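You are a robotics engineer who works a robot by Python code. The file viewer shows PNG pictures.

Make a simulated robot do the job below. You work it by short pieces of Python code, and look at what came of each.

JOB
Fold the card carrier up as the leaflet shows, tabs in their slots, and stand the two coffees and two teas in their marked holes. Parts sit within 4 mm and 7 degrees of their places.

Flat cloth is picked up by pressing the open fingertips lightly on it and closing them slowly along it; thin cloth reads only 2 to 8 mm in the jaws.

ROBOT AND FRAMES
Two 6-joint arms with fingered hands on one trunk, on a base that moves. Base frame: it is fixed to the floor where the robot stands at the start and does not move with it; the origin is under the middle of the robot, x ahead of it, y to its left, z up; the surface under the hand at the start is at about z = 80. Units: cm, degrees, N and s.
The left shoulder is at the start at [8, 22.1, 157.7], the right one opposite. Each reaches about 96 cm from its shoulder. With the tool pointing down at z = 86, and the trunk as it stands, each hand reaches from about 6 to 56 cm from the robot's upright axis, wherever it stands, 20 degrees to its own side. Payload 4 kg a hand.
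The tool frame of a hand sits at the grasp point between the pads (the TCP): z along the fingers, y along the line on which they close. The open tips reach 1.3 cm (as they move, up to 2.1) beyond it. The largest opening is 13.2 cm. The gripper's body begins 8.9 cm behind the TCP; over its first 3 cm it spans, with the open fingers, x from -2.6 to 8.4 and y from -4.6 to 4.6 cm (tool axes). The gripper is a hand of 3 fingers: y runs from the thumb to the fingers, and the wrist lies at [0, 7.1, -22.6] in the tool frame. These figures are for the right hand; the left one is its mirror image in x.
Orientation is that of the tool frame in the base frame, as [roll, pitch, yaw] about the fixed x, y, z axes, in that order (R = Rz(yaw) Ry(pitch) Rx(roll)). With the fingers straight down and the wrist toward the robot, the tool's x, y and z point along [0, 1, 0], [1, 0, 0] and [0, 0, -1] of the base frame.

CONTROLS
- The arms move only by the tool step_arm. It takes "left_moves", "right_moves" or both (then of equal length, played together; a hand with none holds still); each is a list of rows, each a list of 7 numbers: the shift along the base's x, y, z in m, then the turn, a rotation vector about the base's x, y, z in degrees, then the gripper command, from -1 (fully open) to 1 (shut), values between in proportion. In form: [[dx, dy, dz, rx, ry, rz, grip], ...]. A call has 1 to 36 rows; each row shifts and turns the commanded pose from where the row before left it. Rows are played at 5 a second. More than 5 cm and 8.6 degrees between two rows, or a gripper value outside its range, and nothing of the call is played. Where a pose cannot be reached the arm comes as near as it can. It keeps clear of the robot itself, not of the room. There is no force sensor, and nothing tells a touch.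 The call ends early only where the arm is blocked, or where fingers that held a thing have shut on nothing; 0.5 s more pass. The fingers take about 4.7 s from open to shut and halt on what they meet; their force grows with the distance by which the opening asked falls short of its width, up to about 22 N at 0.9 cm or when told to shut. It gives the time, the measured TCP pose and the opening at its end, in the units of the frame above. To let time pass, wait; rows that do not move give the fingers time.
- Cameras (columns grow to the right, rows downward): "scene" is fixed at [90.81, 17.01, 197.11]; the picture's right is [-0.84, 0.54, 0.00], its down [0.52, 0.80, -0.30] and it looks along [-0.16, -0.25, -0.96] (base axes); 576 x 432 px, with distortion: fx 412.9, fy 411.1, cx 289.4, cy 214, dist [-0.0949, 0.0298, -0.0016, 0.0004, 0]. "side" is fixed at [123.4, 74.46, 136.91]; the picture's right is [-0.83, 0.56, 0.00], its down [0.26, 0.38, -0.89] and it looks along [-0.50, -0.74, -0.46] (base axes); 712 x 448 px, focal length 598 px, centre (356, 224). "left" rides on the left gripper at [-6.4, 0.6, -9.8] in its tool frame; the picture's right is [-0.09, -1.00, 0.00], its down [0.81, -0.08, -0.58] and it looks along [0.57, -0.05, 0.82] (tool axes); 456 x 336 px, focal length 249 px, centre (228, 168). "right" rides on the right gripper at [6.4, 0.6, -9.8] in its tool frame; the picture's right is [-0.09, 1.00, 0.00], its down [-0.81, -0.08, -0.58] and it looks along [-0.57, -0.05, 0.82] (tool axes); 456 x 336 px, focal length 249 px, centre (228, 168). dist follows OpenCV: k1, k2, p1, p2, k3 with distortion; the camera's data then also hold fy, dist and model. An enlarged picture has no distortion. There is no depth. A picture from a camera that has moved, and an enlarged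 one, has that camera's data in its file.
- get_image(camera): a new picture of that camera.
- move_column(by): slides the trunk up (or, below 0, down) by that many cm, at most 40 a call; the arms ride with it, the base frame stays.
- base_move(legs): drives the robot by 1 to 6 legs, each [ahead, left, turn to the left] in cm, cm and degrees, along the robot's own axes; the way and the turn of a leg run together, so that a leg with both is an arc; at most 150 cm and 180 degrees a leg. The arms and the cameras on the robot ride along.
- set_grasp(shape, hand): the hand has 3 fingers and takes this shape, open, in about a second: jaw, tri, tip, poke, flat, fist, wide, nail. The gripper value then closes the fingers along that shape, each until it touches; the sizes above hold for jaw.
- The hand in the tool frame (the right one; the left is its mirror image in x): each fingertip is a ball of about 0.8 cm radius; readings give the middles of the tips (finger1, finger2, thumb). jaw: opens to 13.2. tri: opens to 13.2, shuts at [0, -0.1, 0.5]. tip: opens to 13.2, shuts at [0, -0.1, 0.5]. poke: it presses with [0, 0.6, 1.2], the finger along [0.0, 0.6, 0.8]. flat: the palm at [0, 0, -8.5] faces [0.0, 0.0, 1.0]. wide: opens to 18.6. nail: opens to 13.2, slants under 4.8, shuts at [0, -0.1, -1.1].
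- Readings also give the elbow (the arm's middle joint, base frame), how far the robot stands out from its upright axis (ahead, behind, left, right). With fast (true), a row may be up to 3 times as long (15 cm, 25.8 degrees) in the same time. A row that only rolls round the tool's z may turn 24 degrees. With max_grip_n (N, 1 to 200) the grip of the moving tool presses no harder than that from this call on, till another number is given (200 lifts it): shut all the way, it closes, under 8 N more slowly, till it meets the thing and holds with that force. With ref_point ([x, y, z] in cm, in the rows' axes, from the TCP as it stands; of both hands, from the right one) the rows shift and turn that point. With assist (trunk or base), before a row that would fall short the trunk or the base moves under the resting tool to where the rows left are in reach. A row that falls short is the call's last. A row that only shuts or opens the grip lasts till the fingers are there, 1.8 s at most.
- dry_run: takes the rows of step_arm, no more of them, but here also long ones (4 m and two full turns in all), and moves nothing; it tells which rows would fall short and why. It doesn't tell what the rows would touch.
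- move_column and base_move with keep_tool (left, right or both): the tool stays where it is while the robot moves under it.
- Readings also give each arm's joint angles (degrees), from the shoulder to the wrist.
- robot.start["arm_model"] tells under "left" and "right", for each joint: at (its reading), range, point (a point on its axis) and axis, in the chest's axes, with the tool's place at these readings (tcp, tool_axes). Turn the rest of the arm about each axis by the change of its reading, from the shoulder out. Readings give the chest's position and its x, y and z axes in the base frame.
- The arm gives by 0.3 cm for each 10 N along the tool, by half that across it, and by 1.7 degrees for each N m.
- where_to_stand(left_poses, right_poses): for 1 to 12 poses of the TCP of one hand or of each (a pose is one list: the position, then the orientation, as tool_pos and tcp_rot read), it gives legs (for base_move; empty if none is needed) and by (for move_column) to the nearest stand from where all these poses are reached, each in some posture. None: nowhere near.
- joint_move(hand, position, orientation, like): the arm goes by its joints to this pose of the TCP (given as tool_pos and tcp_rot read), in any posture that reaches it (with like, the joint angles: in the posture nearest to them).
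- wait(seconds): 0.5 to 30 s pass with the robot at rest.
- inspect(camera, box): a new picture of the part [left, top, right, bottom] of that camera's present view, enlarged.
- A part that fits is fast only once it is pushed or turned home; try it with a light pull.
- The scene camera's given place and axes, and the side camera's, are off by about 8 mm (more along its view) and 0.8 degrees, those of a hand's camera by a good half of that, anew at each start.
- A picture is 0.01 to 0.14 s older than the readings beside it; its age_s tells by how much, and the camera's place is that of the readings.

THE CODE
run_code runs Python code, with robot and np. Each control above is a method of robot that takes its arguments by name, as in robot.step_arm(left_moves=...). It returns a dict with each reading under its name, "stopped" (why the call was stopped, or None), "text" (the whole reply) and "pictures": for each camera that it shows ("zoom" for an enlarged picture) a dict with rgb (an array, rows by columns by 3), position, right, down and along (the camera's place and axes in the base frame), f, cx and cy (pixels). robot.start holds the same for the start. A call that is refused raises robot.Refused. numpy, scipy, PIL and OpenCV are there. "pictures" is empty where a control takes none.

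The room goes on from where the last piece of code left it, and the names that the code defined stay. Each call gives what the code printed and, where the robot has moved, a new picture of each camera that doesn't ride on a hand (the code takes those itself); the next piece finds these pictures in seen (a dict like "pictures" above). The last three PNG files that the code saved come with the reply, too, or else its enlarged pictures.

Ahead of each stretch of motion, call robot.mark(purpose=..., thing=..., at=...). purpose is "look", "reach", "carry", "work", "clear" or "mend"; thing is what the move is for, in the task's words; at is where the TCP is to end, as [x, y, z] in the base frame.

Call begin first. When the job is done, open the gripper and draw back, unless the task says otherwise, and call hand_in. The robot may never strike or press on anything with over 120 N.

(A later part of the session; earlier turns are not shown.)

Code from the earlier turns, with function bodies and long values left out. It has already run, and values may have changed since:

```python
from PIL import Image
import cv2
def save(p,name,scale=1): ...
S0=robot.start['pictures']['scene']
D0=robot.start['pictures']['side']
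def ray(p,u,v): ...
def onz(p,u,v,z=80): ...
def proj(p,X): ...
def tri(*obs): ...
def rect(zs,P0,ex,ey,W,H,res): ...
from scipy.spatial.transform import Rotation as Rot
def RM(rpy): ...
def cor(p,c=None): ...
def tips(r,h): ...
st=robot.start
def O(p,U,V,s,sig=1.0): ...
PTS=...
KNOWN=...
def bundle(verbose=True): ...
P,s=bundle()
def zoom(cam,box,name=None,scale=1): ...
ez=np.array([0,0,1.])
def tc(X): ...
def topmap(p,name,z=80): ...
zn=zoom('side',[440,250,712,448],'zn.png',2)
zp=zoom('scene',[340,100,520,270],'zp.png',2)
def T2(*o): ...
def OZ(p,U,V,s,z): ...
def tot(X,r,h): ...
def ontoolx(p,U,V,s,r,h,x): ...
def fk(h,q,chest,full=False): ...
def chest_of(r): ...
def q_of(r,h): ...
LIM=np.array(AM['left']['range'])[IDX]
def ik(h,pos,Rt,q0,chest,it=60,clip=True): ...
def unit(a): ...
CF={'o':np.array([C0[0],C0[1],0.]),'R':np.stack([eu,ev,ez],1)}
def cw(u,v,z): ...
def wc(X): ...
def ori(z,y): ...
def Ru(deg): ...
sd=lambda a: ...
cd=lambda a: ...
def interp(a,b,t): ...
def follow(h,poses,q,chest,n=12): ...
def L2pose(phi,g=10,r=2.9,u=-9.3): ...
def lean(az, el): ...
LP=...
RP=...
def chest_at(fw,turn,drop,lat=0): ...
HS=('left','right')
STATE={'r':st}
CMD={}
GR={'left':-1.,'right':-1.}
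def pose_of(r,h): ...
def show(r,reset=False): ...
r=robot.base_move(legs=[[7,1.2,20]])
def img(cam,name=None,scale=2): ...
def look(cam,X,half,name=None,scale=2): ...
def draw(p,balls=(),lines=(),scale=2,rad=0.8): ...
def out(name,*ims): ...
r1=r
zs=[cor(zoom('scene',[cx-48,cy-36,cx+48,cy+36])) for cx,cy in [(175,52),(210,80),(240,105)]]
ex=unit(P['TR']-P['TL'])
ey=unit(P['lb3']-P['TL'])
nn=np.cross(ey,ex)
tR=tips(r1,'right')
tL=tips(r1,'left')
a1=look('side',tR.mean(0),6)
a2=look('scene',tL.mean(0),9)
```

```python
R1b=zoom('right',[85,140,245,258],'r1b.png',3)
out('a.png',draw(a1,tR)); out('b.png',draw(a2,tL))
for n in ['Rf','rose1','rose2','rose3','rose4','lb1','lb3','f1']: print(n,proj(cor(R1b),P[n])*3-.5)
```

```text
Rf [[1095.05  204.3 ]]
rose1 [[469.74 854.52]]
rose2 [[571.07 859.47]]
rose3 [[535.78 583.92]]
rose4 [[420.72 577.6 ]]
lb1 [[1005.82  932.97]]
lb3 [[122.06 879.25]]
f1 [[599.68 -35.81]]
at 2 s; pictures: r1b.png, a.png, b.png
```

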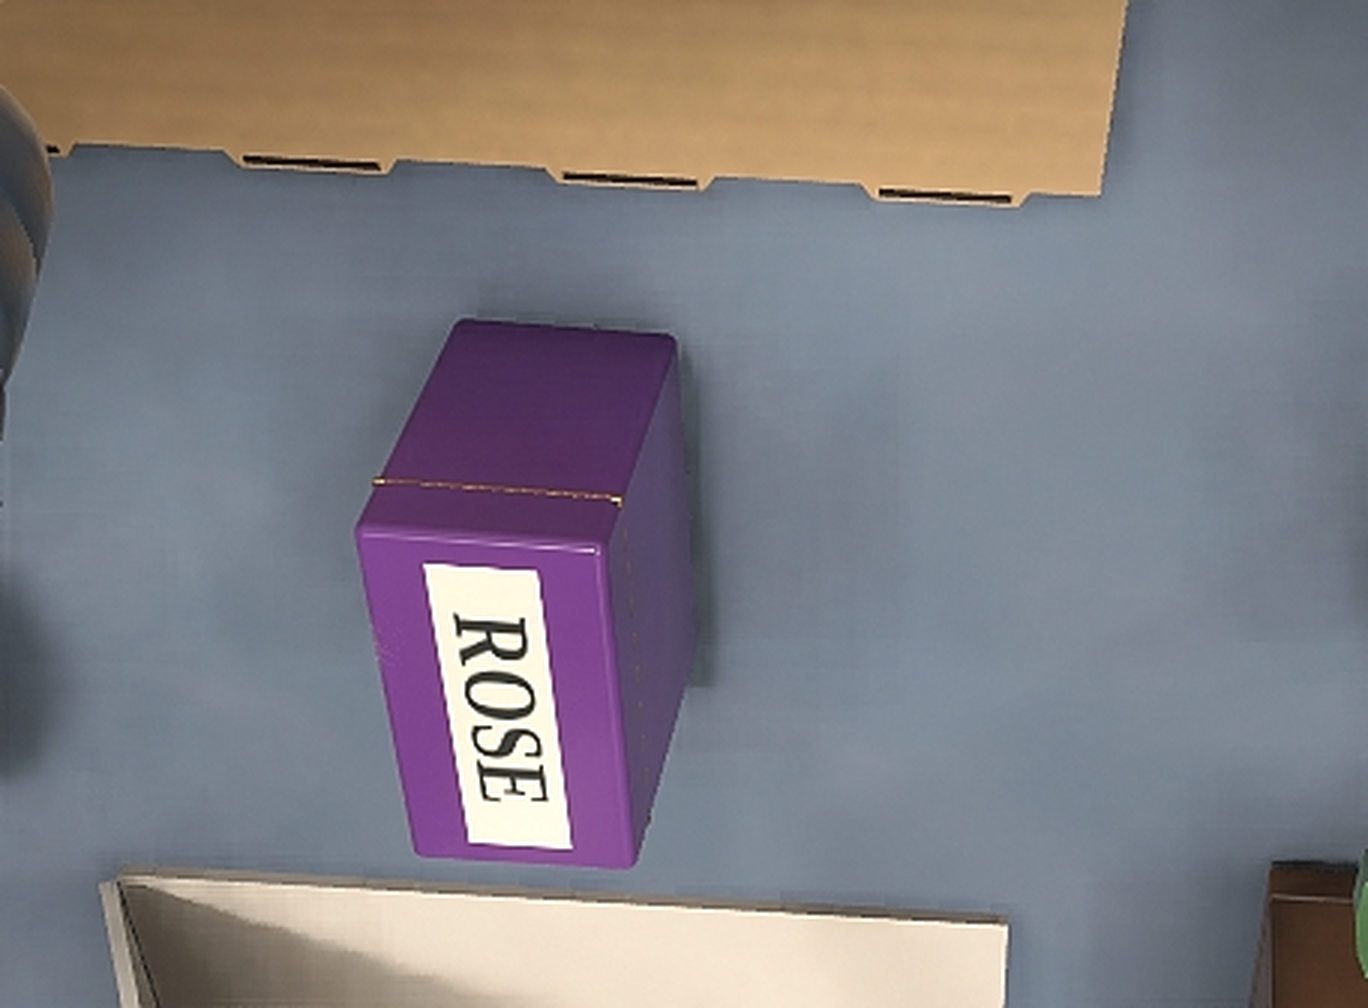

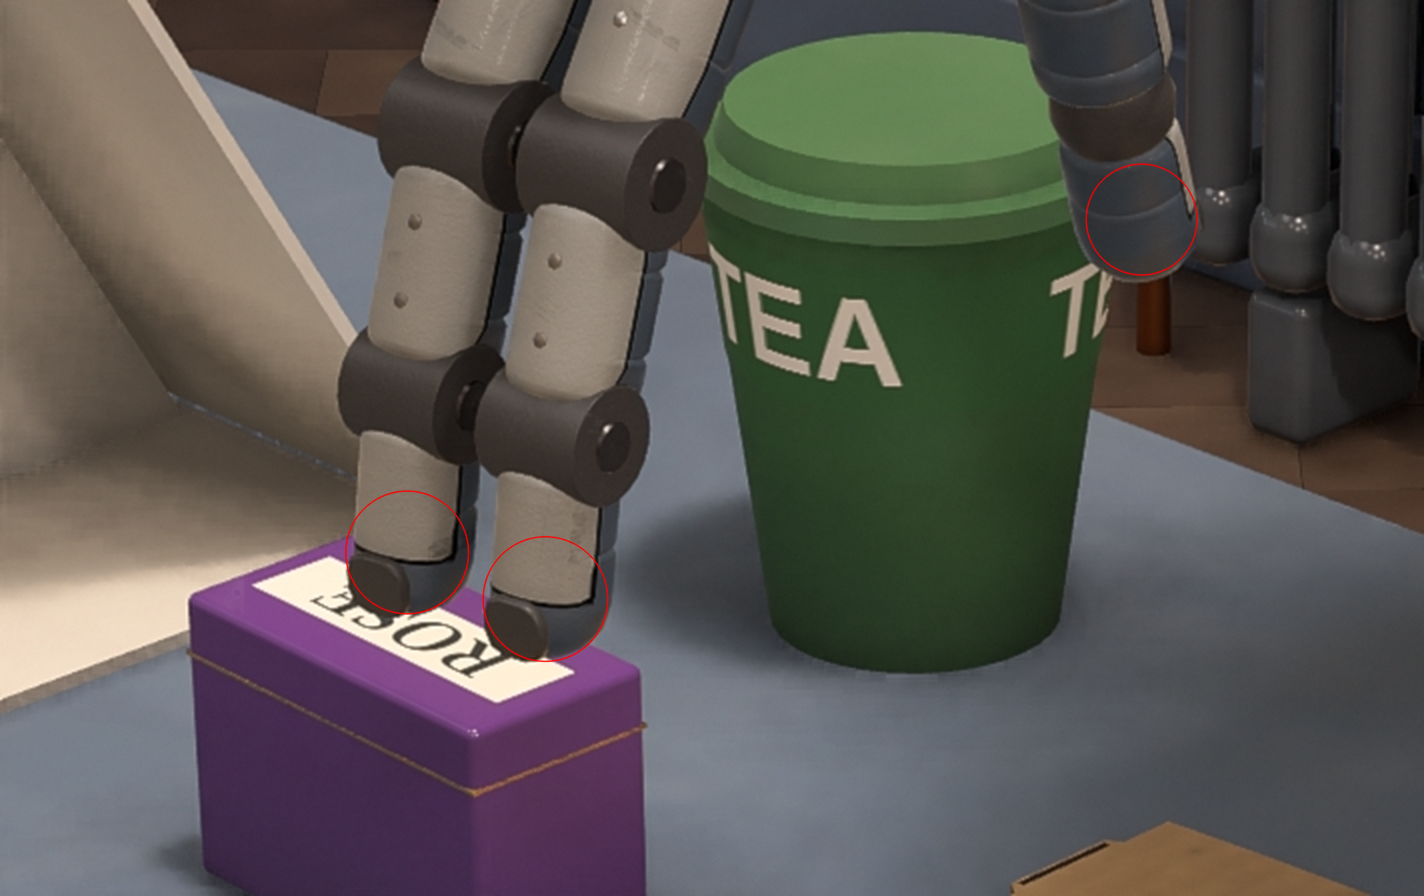

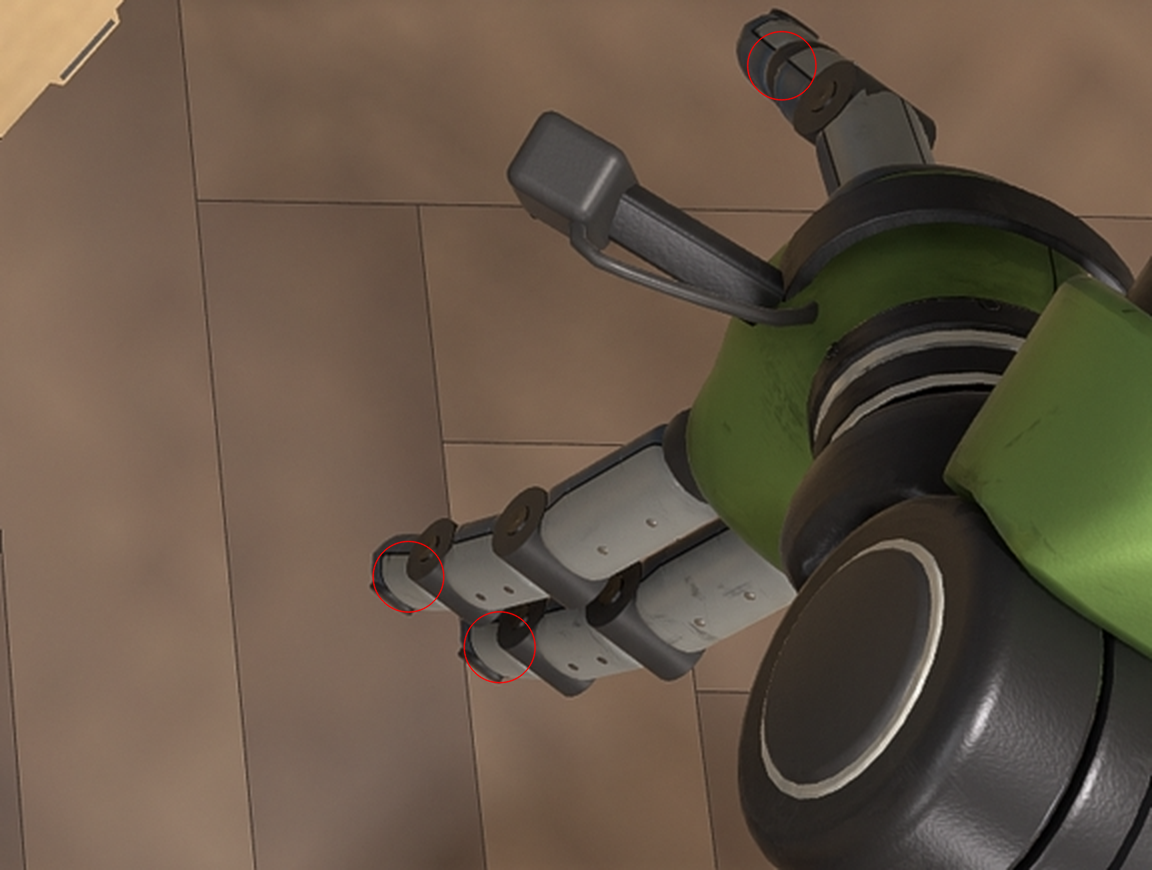

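```python
for n,U,V in [('Rf',1100,196),('rose1',469,843),('rose2',573,849),('rose3',538,571),('rose4',423,564),('lb1',1008,924)]: PTS[n][0].append(O(R1b,U,V,3,1.5))
KNOWN+= [(tR[0],[O(a1,546,596,2)],0.1),(tR[1],[O(a1,409,552,2)],0.1),(tR[2],[O(a1,1136,224,2)],0.1),(tL[0],[O(a2,406,571,2)],0.15),(tL[1],[O(a2,498,641,2)],0.15),(tL[2],[O(a2,774,51,2)],0.15)]
P,s=bundle(False)
C0=(P['Rn']+P['Rf']+P['Lf']+P['Ln'])/4
ev=(P['Lf']+P['Ln']-P['Rn']-P['Rf'])/2; print(C0,np.linalg.norm(ev),P['Ln'],P['Rf']); ev[2]=0; ev=unit(ev); eu=np.array([ev[1],-ev[0],0])
CF={'o':np.array([C0[0],C0[1],0.]),'R':np.stack([eu,ev,ez],1)}
from scipy.interpolate import PchipInterpolator
def gw(w,full=13.2): return float(np.clip(1-2*w/full,-1,1))
def spline(poses,n=200):
    """smooth dense path through poses"""
    d=[0]
    for a,b in zip(poses[:-1],poses[1:]): d.append(d[-1]+max(1e-3,np.linalg.norm(b[0]-a[0]),np.degrees(Rot.from_matrix(b[1]@a[1].T).magnitude())*0.4))
    qs=[Rot.from_matrix(p[1]).as_quat() for p in poses]
    for i in range(1,len(qs)):
        if qs[i]@qs[i-1]<0: qs[i]=-qs[i]
    t=np.linspace(0,d[-1],n)
    pp=PchipInterpolator(d,np.array([wc(p[0]) for p in poses]))(t); qq=PchipInterpolator(d,np.array(qs))(t)
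    return [(cw(*a),Rot.from_quat(b).as_matrix()) for a,b in zip(pp,qq)]
def cost(path,v,w):
    return np.concatenate([[0],np.cumsum([max(1e-9,np.linalg.norm(b[0]-a[0])/v,np.degrees(Rot.from_matrix(b[1]@a[1].T).magnitude())/w) for a,b in zip(path[:-1],path[1:])])])
def timed(path,v=3.5,w=7,n=None,ramp=2):
    c=cost(path,v,w); n=n or int(np.ceil(c[-1]+ramp))
    sp=np.minimum(1,np.minimum(np.arange(1,n+1),np.arange(n,0,-1))/(ramp+1)); s=np.cumsum(sp)/sp.sum()*c[-1]
    o=[]
    for x in s:
        i=min(np.searchsorted(c,x-1e-12),len(c)-1); i=max(i,1); o.append(interp(path[i-1],path[i],float(np.clip((x-c[i-1])/(c[i]-c[i-1]),0,1))))
    return o
def rows(h,poses,grips,start=None):
    cur=start or CMD[h]; o=[]
    for p,g in zip(poses,grips):
        o.append([float(x) for x in np.concatenate([(p[0]-cur[0])/100,np.degrees(Rot.from_matrix(p[1]@cur[1].T).as_rotvec()),[g]])]); cur=p
    return o
def prep(left,right,gl,gr):
    PP={h:list(p) for h,p in (('left',left),('right',right)) if p is not None}; G={'left':gl,'right':gr}
    n=max(len(p) for p in PP.values()); GG={}
    for h in PP:
        PP[h]+=[PP[h][-1]]*(n-len(PP[h])); g=G[h] if G[h] is not None else GR[h]
        g=[g] if np.isscalar(g) else list(g); GG[h]=(g+[g[-1]]*n)[:n]
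    return PP,GG,n
def play(left=None,right=None,gl=None,gr=None,**kw):
    PP,GG,n=prep(left,right,gl,gr)
    for i in range(0,n,36):
        r=robot.step_arm(**{h+'_moves':rows(h,PP[h][i:i+36],GG[h][i:i+36]) for h in PP},**kw)
        for h in PP: CMD[h]=PP[h][min(i+35,n-1)]; GR[h]=GG[h][min(i+35,n-1)]
        if r['stopped']: print(r['text']); break
    show(r); return r
def dry(left=None,right=None,gl=None,gr=None):
    PP,GG,n=prep(left,right,gl,gr); k=int(np.ceil(n/35))
    r=robot.dry_run(**{h+'_moves':rows(h,PP[h][::-1][::k][::-1],GG[h][::-1][::k][::-1]) for h in PP}); print(n,'rows:',r['text'])
def track(h,poses,ch=None,q=None,every=4):
    ch=ch or chest_of(STATE['r']); q=q_of(STATE['r'],h) if q is None else q; Q=[];E=[]
    for p in poses: q,e=ik(h,*p,q,ch); Q.append(q);E.append(e)
    Q=np.array(Q)
    if every:
        for i in list(range(0,len(Q)-1,every))+[len(Q)-1]: print(h,i,wc(poses[i][0]),Q[i].round(0),round(E[i],1))
        if len(Q)>1: print('max dq',np.abs(np.diff(Q,axis=0)).max(0).round(0))
    return Q
def jpath(h,goal,q1=None,n=60):
    ch=chest_of(STATE['r']); q0,_=ik(h,*CMD[h],q_of(STATE['r'],h),ch,clip=False)
    q1,e=ik(h,*goal,q0 if q1 is None else q1,ch); print('goal',q1,e)
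    return [CMD[h]]+[fk(h,q0+(q1-q0)*t,ch) for t in np.linspace(0,1,n)[1:-1]]+[goal]
up=lambda p,d:(p[0]+[0,0,d],p[1])
back=lambda p,d:(p[0]-p[1][:,2]*d,p[1])
Lpre=up(back(L2pose(0),5),12)
RS=Ru(10)@ori([0,0,-1],[0,-1,0])
Rpre=(cw(7.8,-26.5,99),Ru(10)@ori(lean(0,80),[0,-1,0]))
pl=timed(spline([CMD['left'],Lpre]),n=17); pr=timed(jpath('right',Rpre),n=17)
track('left',pl); track('right',pr); dry(pl,pr)
print(ik('right',cw(7.8,-26.5,99),RS,[25,23,76,40,-108,84],chest_of(r)))
```

```text
scene [ 0.04  0.01 -0.28 -0.66  0.1   0.02] [0.3  0.31 0.15 0.16 0.16 0.09]
side [ 0.25 -0.16 -1.22  0.92 -0.35  0.14] [0.17 0.19 0.16 0.11 0.1  0.1 ]
left [ 0.23 -0.02 -0.22  0.04  0.02  0.13] [0.14 0.15 0.08 0.23 0.2  0.16]
right [ 0.52  0.1  -0.05 -0.05 -0.02 -0.24] [0.14 0.12 0.13 0.19 0.21 0.14]
{'card': np.float64(80.26), 'lb': np.float64(80.12), 'lt': np.float64(106.5), 'rose': np.float64(85.44), 'sen': np.float64(85.46)} [0.1  0.15 0.17 0.1  0.11] rms 0.3579147912931116 max 1.8890130299999142
[60.6  12.25 80.26] 57.69572473627577 [44.84 38.56 80.33] [ 76.38 -14.02  80.23]
goal [ 28.6   20.25  69.15  50.33 -97.49  70.36] 4.764741606618222e-05
left 0 [ 2.43 36.63 98.39] [   5.   43.   34.   -3. -115.   -6.] 0.0
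left 4 [-1.87 34.42 96.78] [   6.   14.   79.   -0. -109.  -11.] 0.0
left 8 [-6.23 32.18 95.15] [  9.  -6.  95.   6. -82. -19.] 0.0
left 12 [-10.63  29.92  93.51] [ 15. -20.  92.  24. -48. -42.] 0.0
left 16 [-14.22  28.07  92.16] [ 22. -21.  78.  67. -33. -92.] 0.0
max dq [ 2.  8. 14. 15.  9. 17.]
right 0 [ 11.45 -15.58  99.46] [   4.   48.   25.   -1. -113.   -2.] 0.0
right 4 [ 12.43 -19.08  97.61] [  10.   41.   36.   12. -109.   16.] 0.0
right 8 [ 11.91 -22.68  96.88] [  17.   34.   48.   26. -105.   36.] 0.0
right 12 [  9.95 -25.38  97.47] [  23.   26.   60.   40. -101.   55.] 0.0
right 16 [  7.8 -26.5  99. ] [ 29.  20.  69.  50. -97.  70.] 0.0
max dq [2. 2. 3. 4. 1. 5.]
17 rows: left hand would fall short: row 2, 3, 4, 5, 6, 7, 8 (row 2: joint 5 at its end (1 is at the shoulder); short by 1.1 cm and 4.0 degrees; another posture of the arm reaches the last pose; with assist the robot looks for a place from which the rows are in reach)
left fingertips at the last pose, as now bent (base frame): [[41.5, 35.8, 99.8], [41.5, 38.2, 99.8], [41.4, 37.0, 84.9]]
right fingertips at the last pose, as now bent (base frame): [[75.8, -19.1, 97.6], [73.5, -19.5, 97.2], [71.7, -4.9, 100.1]]
(array([  27.25,   27.26,   58.88,   47.79, -101.64,   74.81]), np.float64(0.00030631259590256144))
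at 2 s; pictures: scene, side
```

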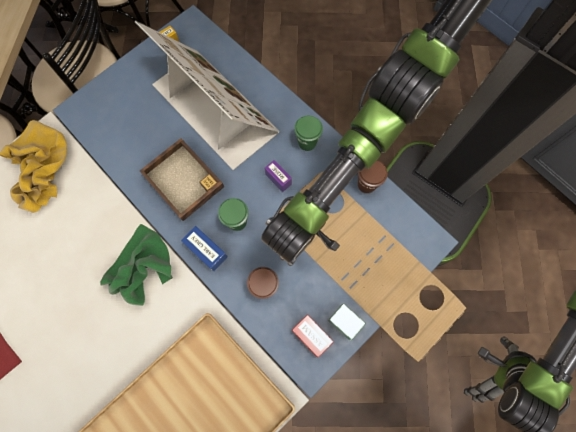

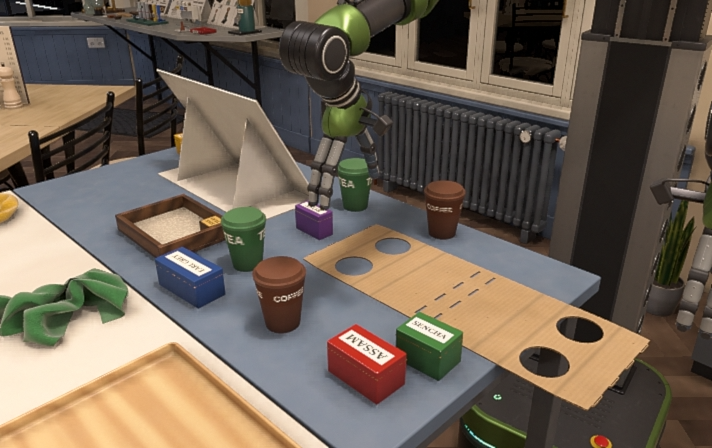

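```python
Rpre=(cw(7.2,-26.5,99),RS)
jl=jpath('left',Lpre,q1=[22,-21,78,67,-33,-92]); cl=spline([CMD['left'],Lpre],60)
bl=[(interp(a,b,0.5)[0],b[1]) for a,b in zip(jl,cl)]
pl=timed(bl,n=19); pr=timed(jpath('right',Rpre),n=19)
track('left',pl,every=2); track('right',pr); dry(pl,pr)
```

```text
goal [ 22.2  -21.47  77.72  66.98 -32.92 -92.14] 0.005820055606948673
goal [  27.45   26.11   60.72   47.85 -102.25   75.19] 9.832765156190807e-05
left 0 [ 2.65 36.45 97.91] [   4.   45.   30.   -3. -112.   -5.] 0.0
left 2 [ 1.65 34.6  95.26] [   4.   31.   50.   -2. -111.   -6.] 0.0
left 4 [ 0.36 32.65 93.12] [   3.   20.   64.    0. -104.   -7.] 0.0
left 6 [-1.07 31.08 91.83] [  3.  10.  75.   2. -94.  -9.] 0.0
left 8 [-2.71 29.89 91.16] [  3.   2.  82.   4. -82. -12.] 0.0
left 10 [-4.63 29.05 90.94] [  4.  -6.  86.   7. -68. -17.] 0.0
left 12 [-6.86 28.5  91.04] [  6. -13.  87.  13. -54. -25.] 0.0
left 14 [-9.47 28.19 91.38] [ 11. -18.  85.  26. -40. -41.] 0.0
left 16 [-12.51  28.07  91.87] [ 17. -21.  81.  51. -32. -72.] 0.0
left 18 [-14.22  28.07  92.16] [ 22. -21.  78.  67. -33. -92.] 0.0
max dq [ 4.  7. 10. 15.  7. 18.]
right 0 [ 11.41 -15.56  99.54] [   4.   48.   25.   -1. -113.   -2.] 0.0
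right 4 [ 12.1  -18.75  98.25] [   9.   44.   33.    9. -110.   15.] 0.0
right 8 [ 11.66 -22.05  97.54] [  15.   38.   41.   21. -108.   33.] 0.0
right 12 [ 10.13 -24.67  97.57] [  20.   33.   50.   33. -105.   52.] 0.0
right 16 [  7.84 -26.27  98.56] [  26.   28.   58.   45. -103.   70.] 0.0
right 18 [  7.2 -26.5  99. ] [  27.   26.   61.   48. -102.   75.] 0.0
max dq [1. 1. 2. 3. 1. 5.]
19 rows: every row is in reach
left fingertips at the last pose, as now bent (base frame): [[41.5, 35.8, 99.7], [41.5, 38.2, 99.7], [41.4, 36.9, 84.8]]
right fingertips at the last pose, as now bent (base frame): [[75.1, -19.2, 97.4], [72.8, -19.7, 97.4], [71.1, -5.1, 100.1]]
at 2 s; pictures: scene, side
```

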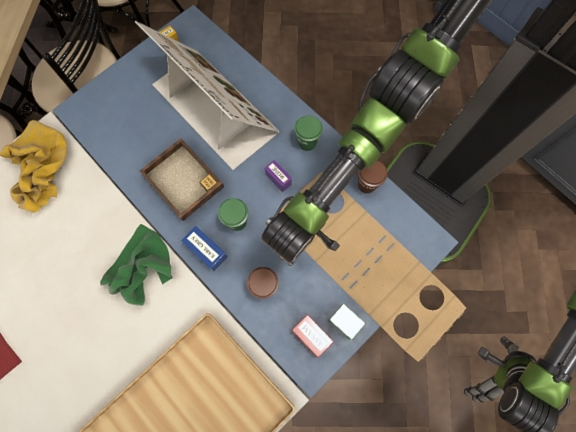

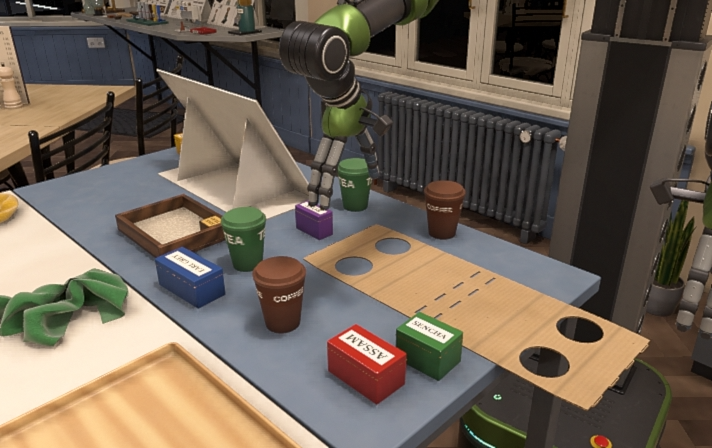

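```python
def mark(purpose,thing,p): robot.mark(purpose=purpose,thing=thing,at=[round(float(x),1) for x in p[0]])
mark('reach','card carrier, end flaps',L2pose(0))
r=robot.set_grasp(shape='nail',hand='right'); show(r)
r=play(pl,pr,gl=gw(2.5),gr=gw(4.0))
look('side',CMD['left'][0]-CMD['left'][1][:,2]*5,9,'a.png'); look('side',CMD['right'][0]+[0,0,4],8,'b.png'); _=img('right','c.png',3)
```

```text
t 3.3 stopped None chest [7.13, 2.59, 157.83] robot [6.77, 2.47, 19.8]
left uvz [ 2.9  36.87 98.52] err [ 0.05  0.03 -0.03] rot [-0.01  0.1   0.  ] w 13.19 q [   4.7   45.7   28.6   -3.3 -114.1   -4.9] tips [[-1.19, 7.38, 0.46], [1.2, 7.39, 0.49], [0.06, -7.51, 0.36]]
right uvz [ 11.35 -15.24  99.67] err [ 0.05  0.03 -0.02] rot [-0.01  0.1  -0.  ] w 13.19 q [   3.3   46.    30.1   -2.4 -116.    -3.6] tips [[1.2, 7.46, 0.47], [-1.19, 7.38, 0.48], [0.02, -7.55, 0.37]]
t 8.3 stopped None chest [6.86, 2.36, 157.77] robot [6.77, 2.47, 19.8]
left uvz [-14.42  27.96  92.18] err [-0.19 -0.11  0.02] rot [-0.2   0.04 -0.17] w 2.54 q [ 23.1 -22.   78.2  67.1 -33.8 -92.8] tips [[-1.26, 2.0, 0.47], [1.23, 2.03, 0.53], [0.03, -2.12, 0.43]]
right uvz [  6.97 -26.59  99.29] err [-0.23 -0.09  0.29] rot [ 0.   -0.1   0.03] w 3.93 q [  27.6   25.2   62.6   48.  -103.1   75.5] tips [[1.22, 2.73, -1.01], [-1.18, 2.76, -1.05], [0.07, -2.85, -1.23]]
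at 8 s; pictures: scene, side, a.png, b.png, c.png
```

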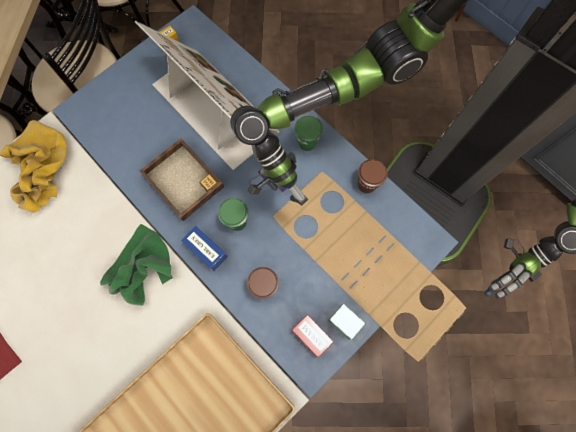

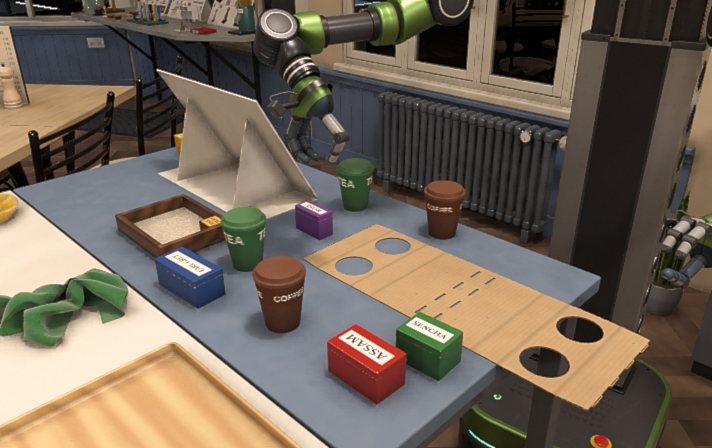

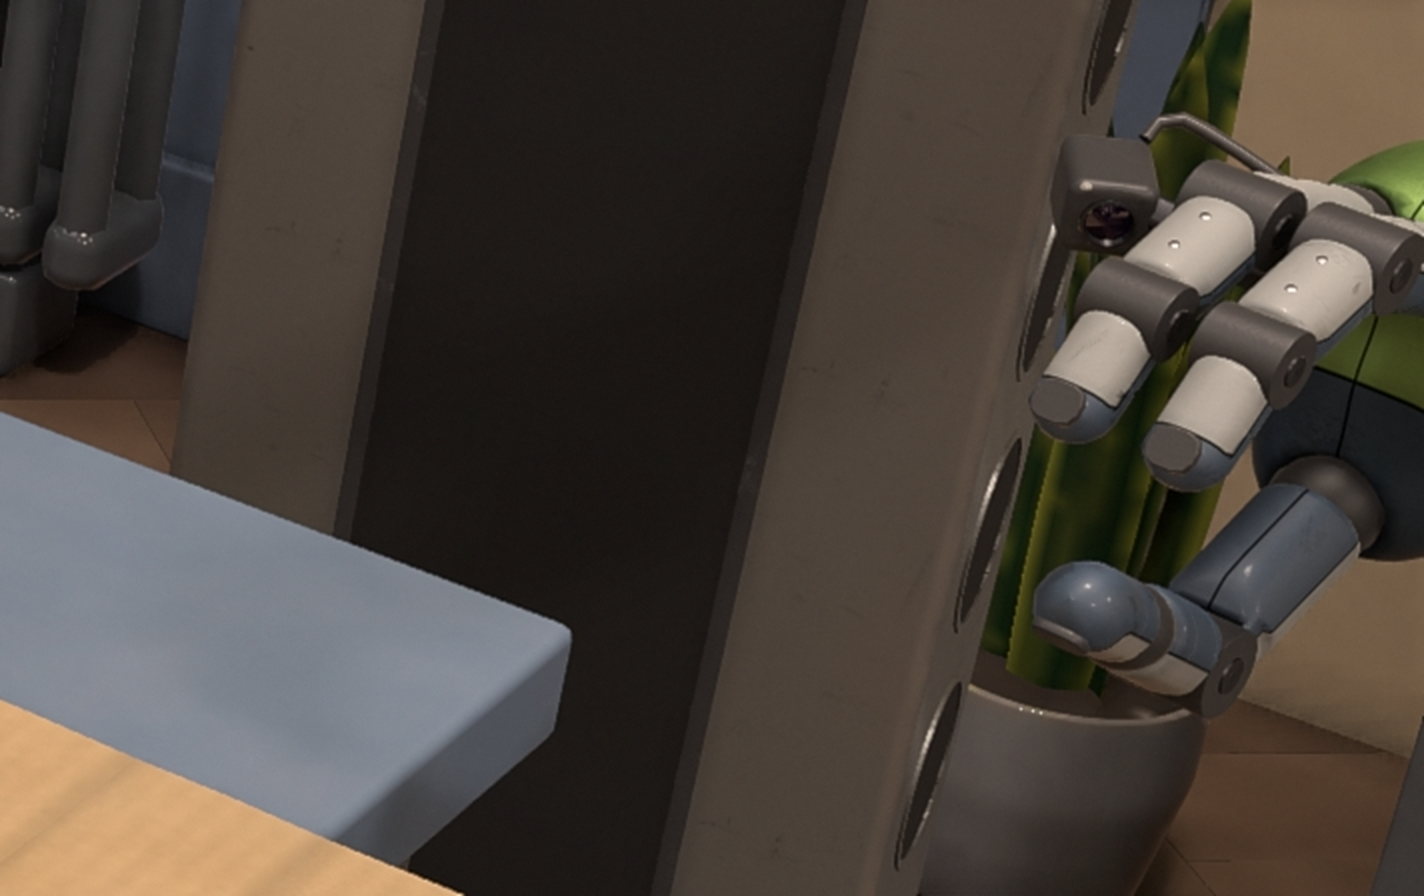

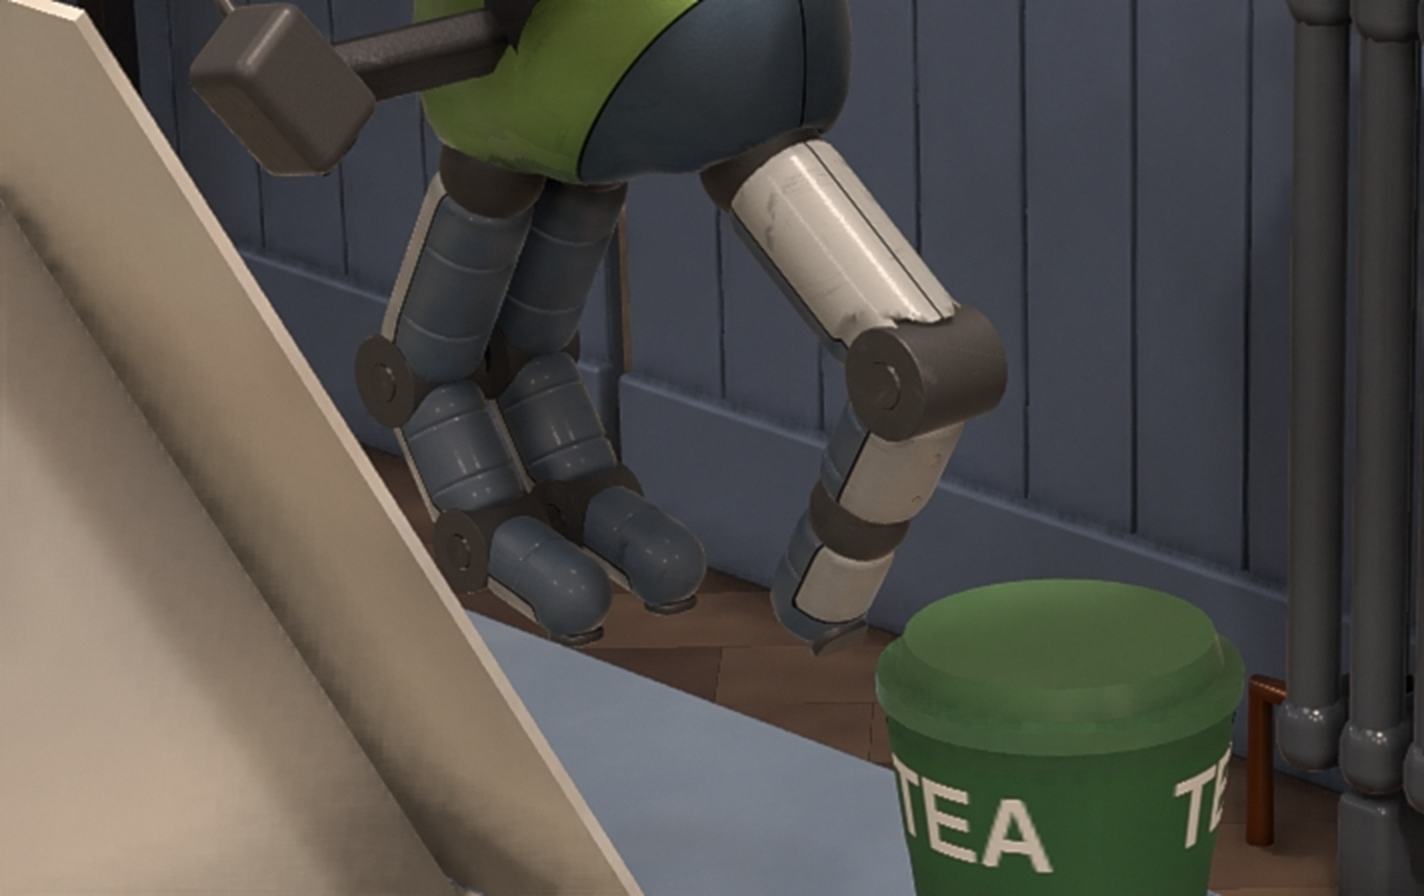

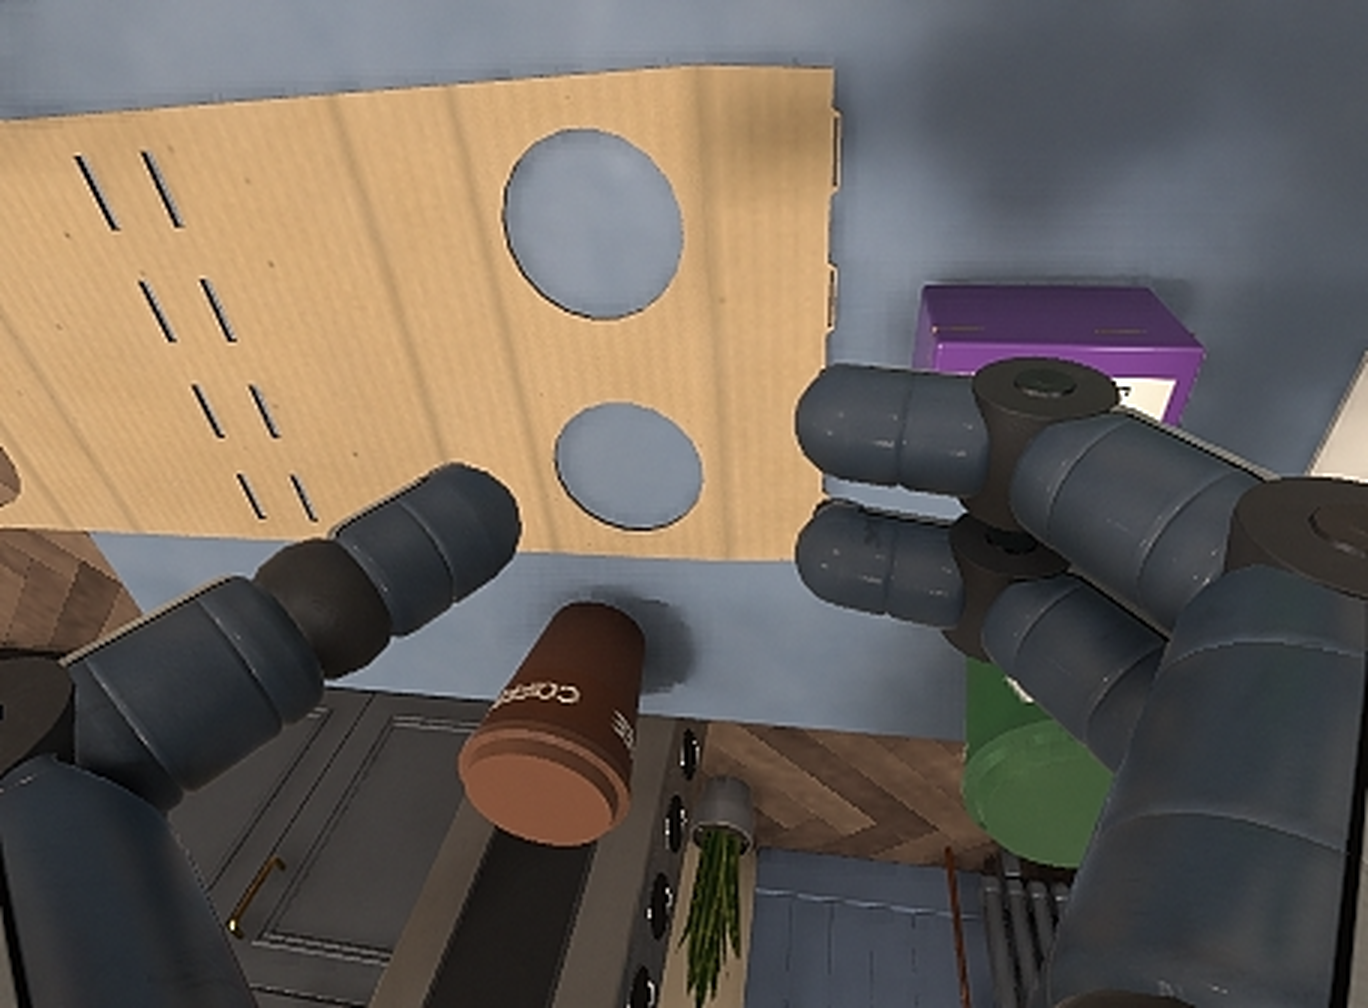

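```python
r=robot.move_column(by=-12); show(r,True); r2=r
a3=look('side',CMD['left'][0]+eu*3,6); out('a.png',draw(a3,tips(r,'left')))
a4=look('side',CMD['right'][0]+[0,0,0]-ev*2,5); out('b.png',draw(a4,tips(r,'right')))
def chain(side,A=0,B=0,C=0):
    pts=[np.array([10.6,0.])]; a=0
    for ang,L in ((A,4.7),(B,9.0),(C,4.5),(0,0.3)):
        a+=ang; pts.append(pts[-1]+L*np.array([cd(a),sd(a)]))
    return np.array(pts)
ZM=80.13
def cardlines(side,A=0,B=0,C=0):
    c=chain(side,A,B,C); w=[10.8,10.8,10.8,10.35]; L=[]
    for sg in (-1,1): L.append([cw(sg*10.8,0,ZM)]+[cw(sg*w[i],side*c[i][0],ZM+c[i][1]) for i in range(4)])
    for i in range(4): L.append([cw(sg*w[i],side*c[i][0],ZM+c[i][1]) for sg in (-1,1)])
    return L
a5=img('left'); out('c.png',draw(a5,tips(r,'left'),cardlines(1),3))
```

```text
t 10.3 stopped None chest [6.96, 2.43, 145.7] robot [6.77, 2.47, 19.8]
left uvz [-14.56  28.01  80.42] err [0. 0. 0.] rot [0. 0. 0.] w 2.54 q [ 23.1 -22.1  78.6  66.8 -33.9 -92.5] tips [[-1.26, 2.0, 0.47], [1.23, 2.03, 0.53], [0.03, -2.12, 0.43]]
right uvz [  6.99 -26.5   87.29] err [0. 0. 0.] rot [0. 0. 0.] w 3.93 q [  27.6   25.2   62.8   48.  -103.1   75.7] tips [[1.22, 2.73, -1.01], [-1.18, 2.76, -1.05], [0.07, -2.85, -1.23]]
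at 10 s; pictures: scene, side, a.png, b.png, c.png
```

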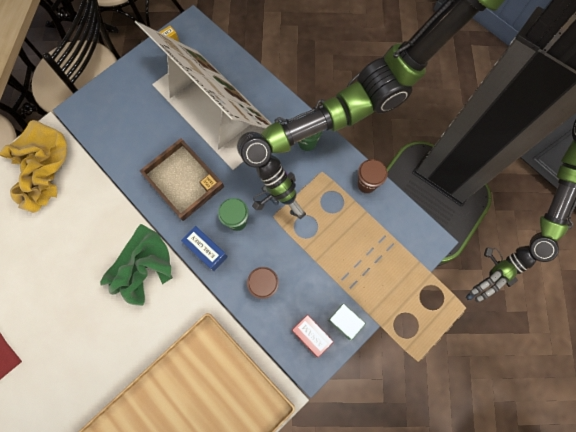

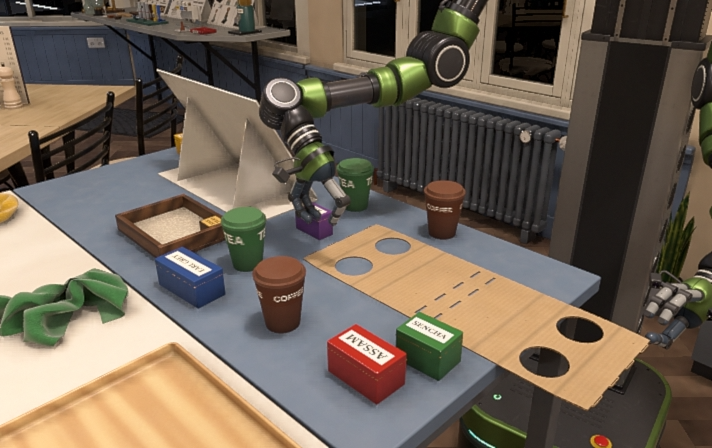

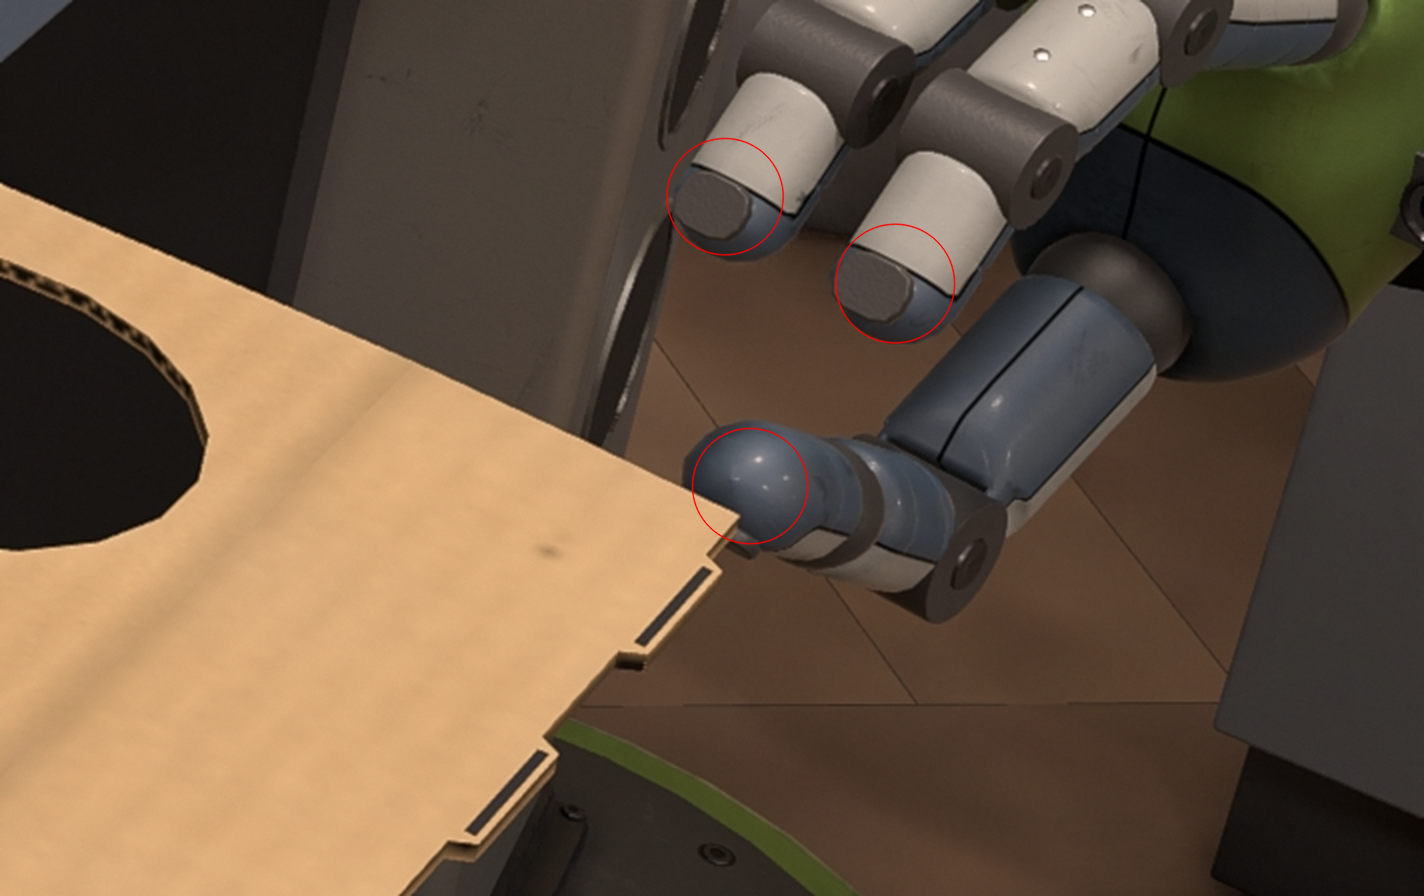

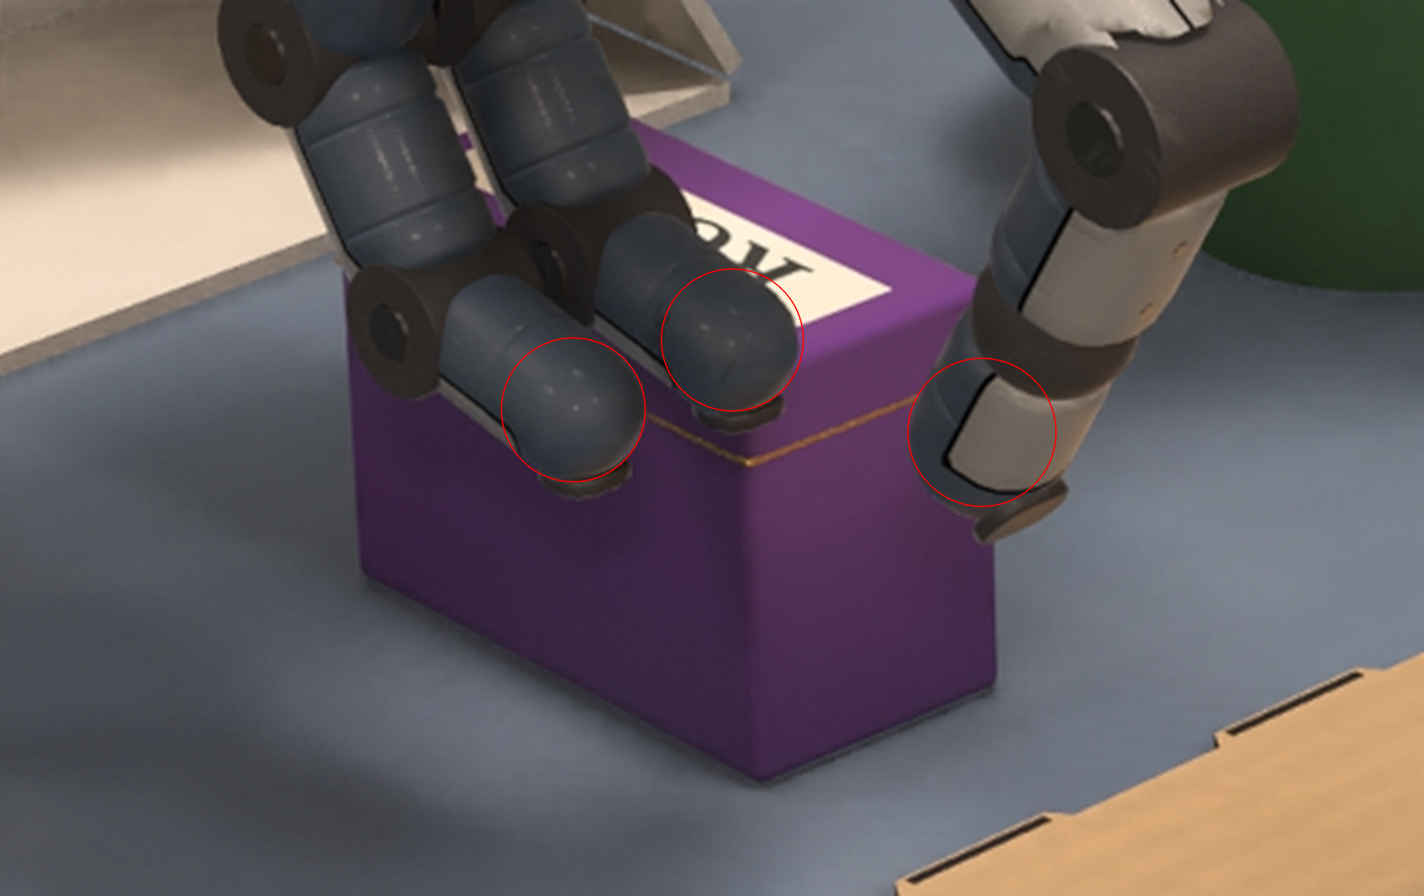

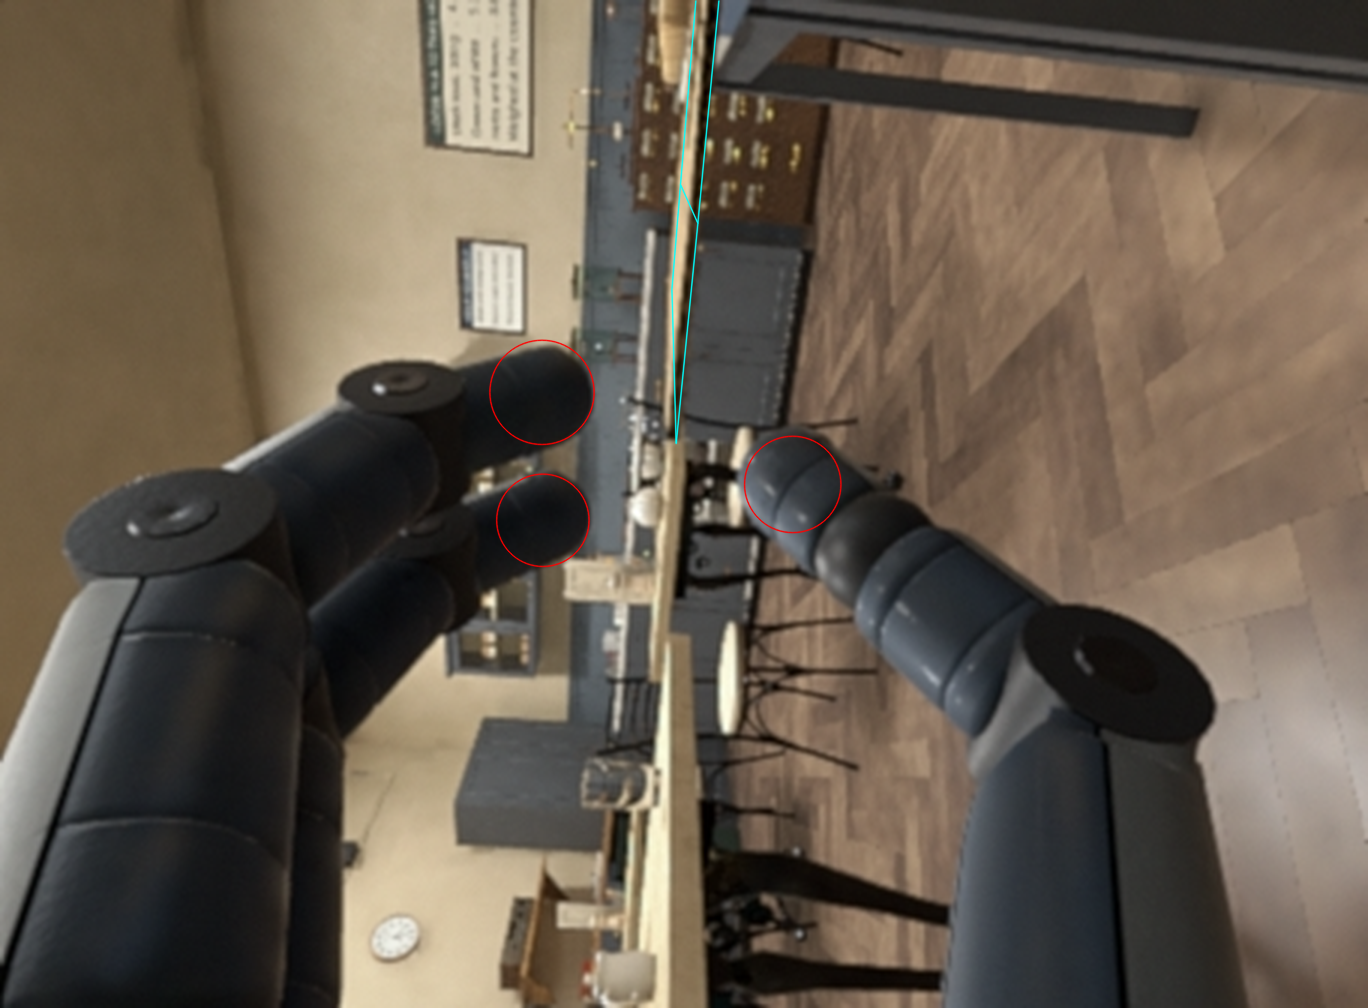

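```python
def L2(phi): 
    p=L2pose(phi,g=10,r=3.05,u=-9.95); return (p[0]+p[1][:,1]*0.03,p[1])
arc=timed([L2(a) for a in np.linspace(0,100,101)],v=1,w=6)
app=timed(spline([CMD['left'],L2(0)]),v=1.5)
track('left',app+arc,every=3); dry(app+arc)
mark('reach','card carrier, left end flap',L2(0))
r=play(app+[L2(0)],gl=[gw(1.6)]*len(app)+[1])
a3=look('side',CMD['left'][0]+eu*3,6); out('a.png',draw(a3,tips(r,'left'),cardlines(1)))
```

```text
left 0 [-14.18  27.95  80.4 ] [ 22. -22.  78.  66. -33. -91.] 0.0
left 3 [-11.1   27.51  80.22] [ 16. -18.  75.  65. -28. -86.] 0.0
left 6 [-9.95 27.35 80.26] [ 13. -17.  75.  62. -26. -83.] 0.0
left 9 [-9.95 27.2  81.08] [  7. -20.  80.  34. -14. -63.] 0.0
left 12 [-9.95 26.77 81.92] [ -2. -21.  83. -46. -14.   8.] 0.0
left 15 [-9.95 26.11 82.58] [-11. -21.  83. -79. -29.  31.] 0.0
left 18 [-9.95 25.29 83.02] [-20. -20.  80. -91. -45.  31.] 0.0
left 21 [-9.95 24.36 83.18] [-28. -17.  75. -99. -59.  27.] 0.0
left 24 [-9.95 23.74 83.13] [ -31.  -15.   70. -105.  -68.   24.] 0.0
max dq [ 3.  1.  2. 31.  5. 28.]
25 rows: every row is in reach
left fingertips at the last pose, as now bent (base frame): [[46.9, 32.0, 81.4], [47.4, 31.7, 83.7], [46.3, 35.8, 83.3]]
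t 13.0 stopped None chest [6.98, 2.45, 145.7] robot [6.77, 2.47, 19.8]
left uvz [-9.91 27.37 79.91] err [ 0.04  0.02 -0.25] rot [-0.2   0.04 -0.27] w 0.08 q [ 14.4 -16.8  74.2  65.1 -27.6 -85. ] tips [[-1.22, 0.72, 0.5], [1.16, 0.7, 0.51], [-0.04, -0.7, 0.34]]
right uvz [  6.92 -26.48  87.2 ] err [-0.08  0.03 -0.09] rot [-0.   0.1  0.1] w 3.93 q [  27.6   25.2   62.5   48.  -103.1   75.5] tips [[1.22, 2.73, -1.01], [-1.18, 2.76, -1.05], [0.07, -2.85, -1.23]]
at 13 s; pictures: scene, side, a.png
```

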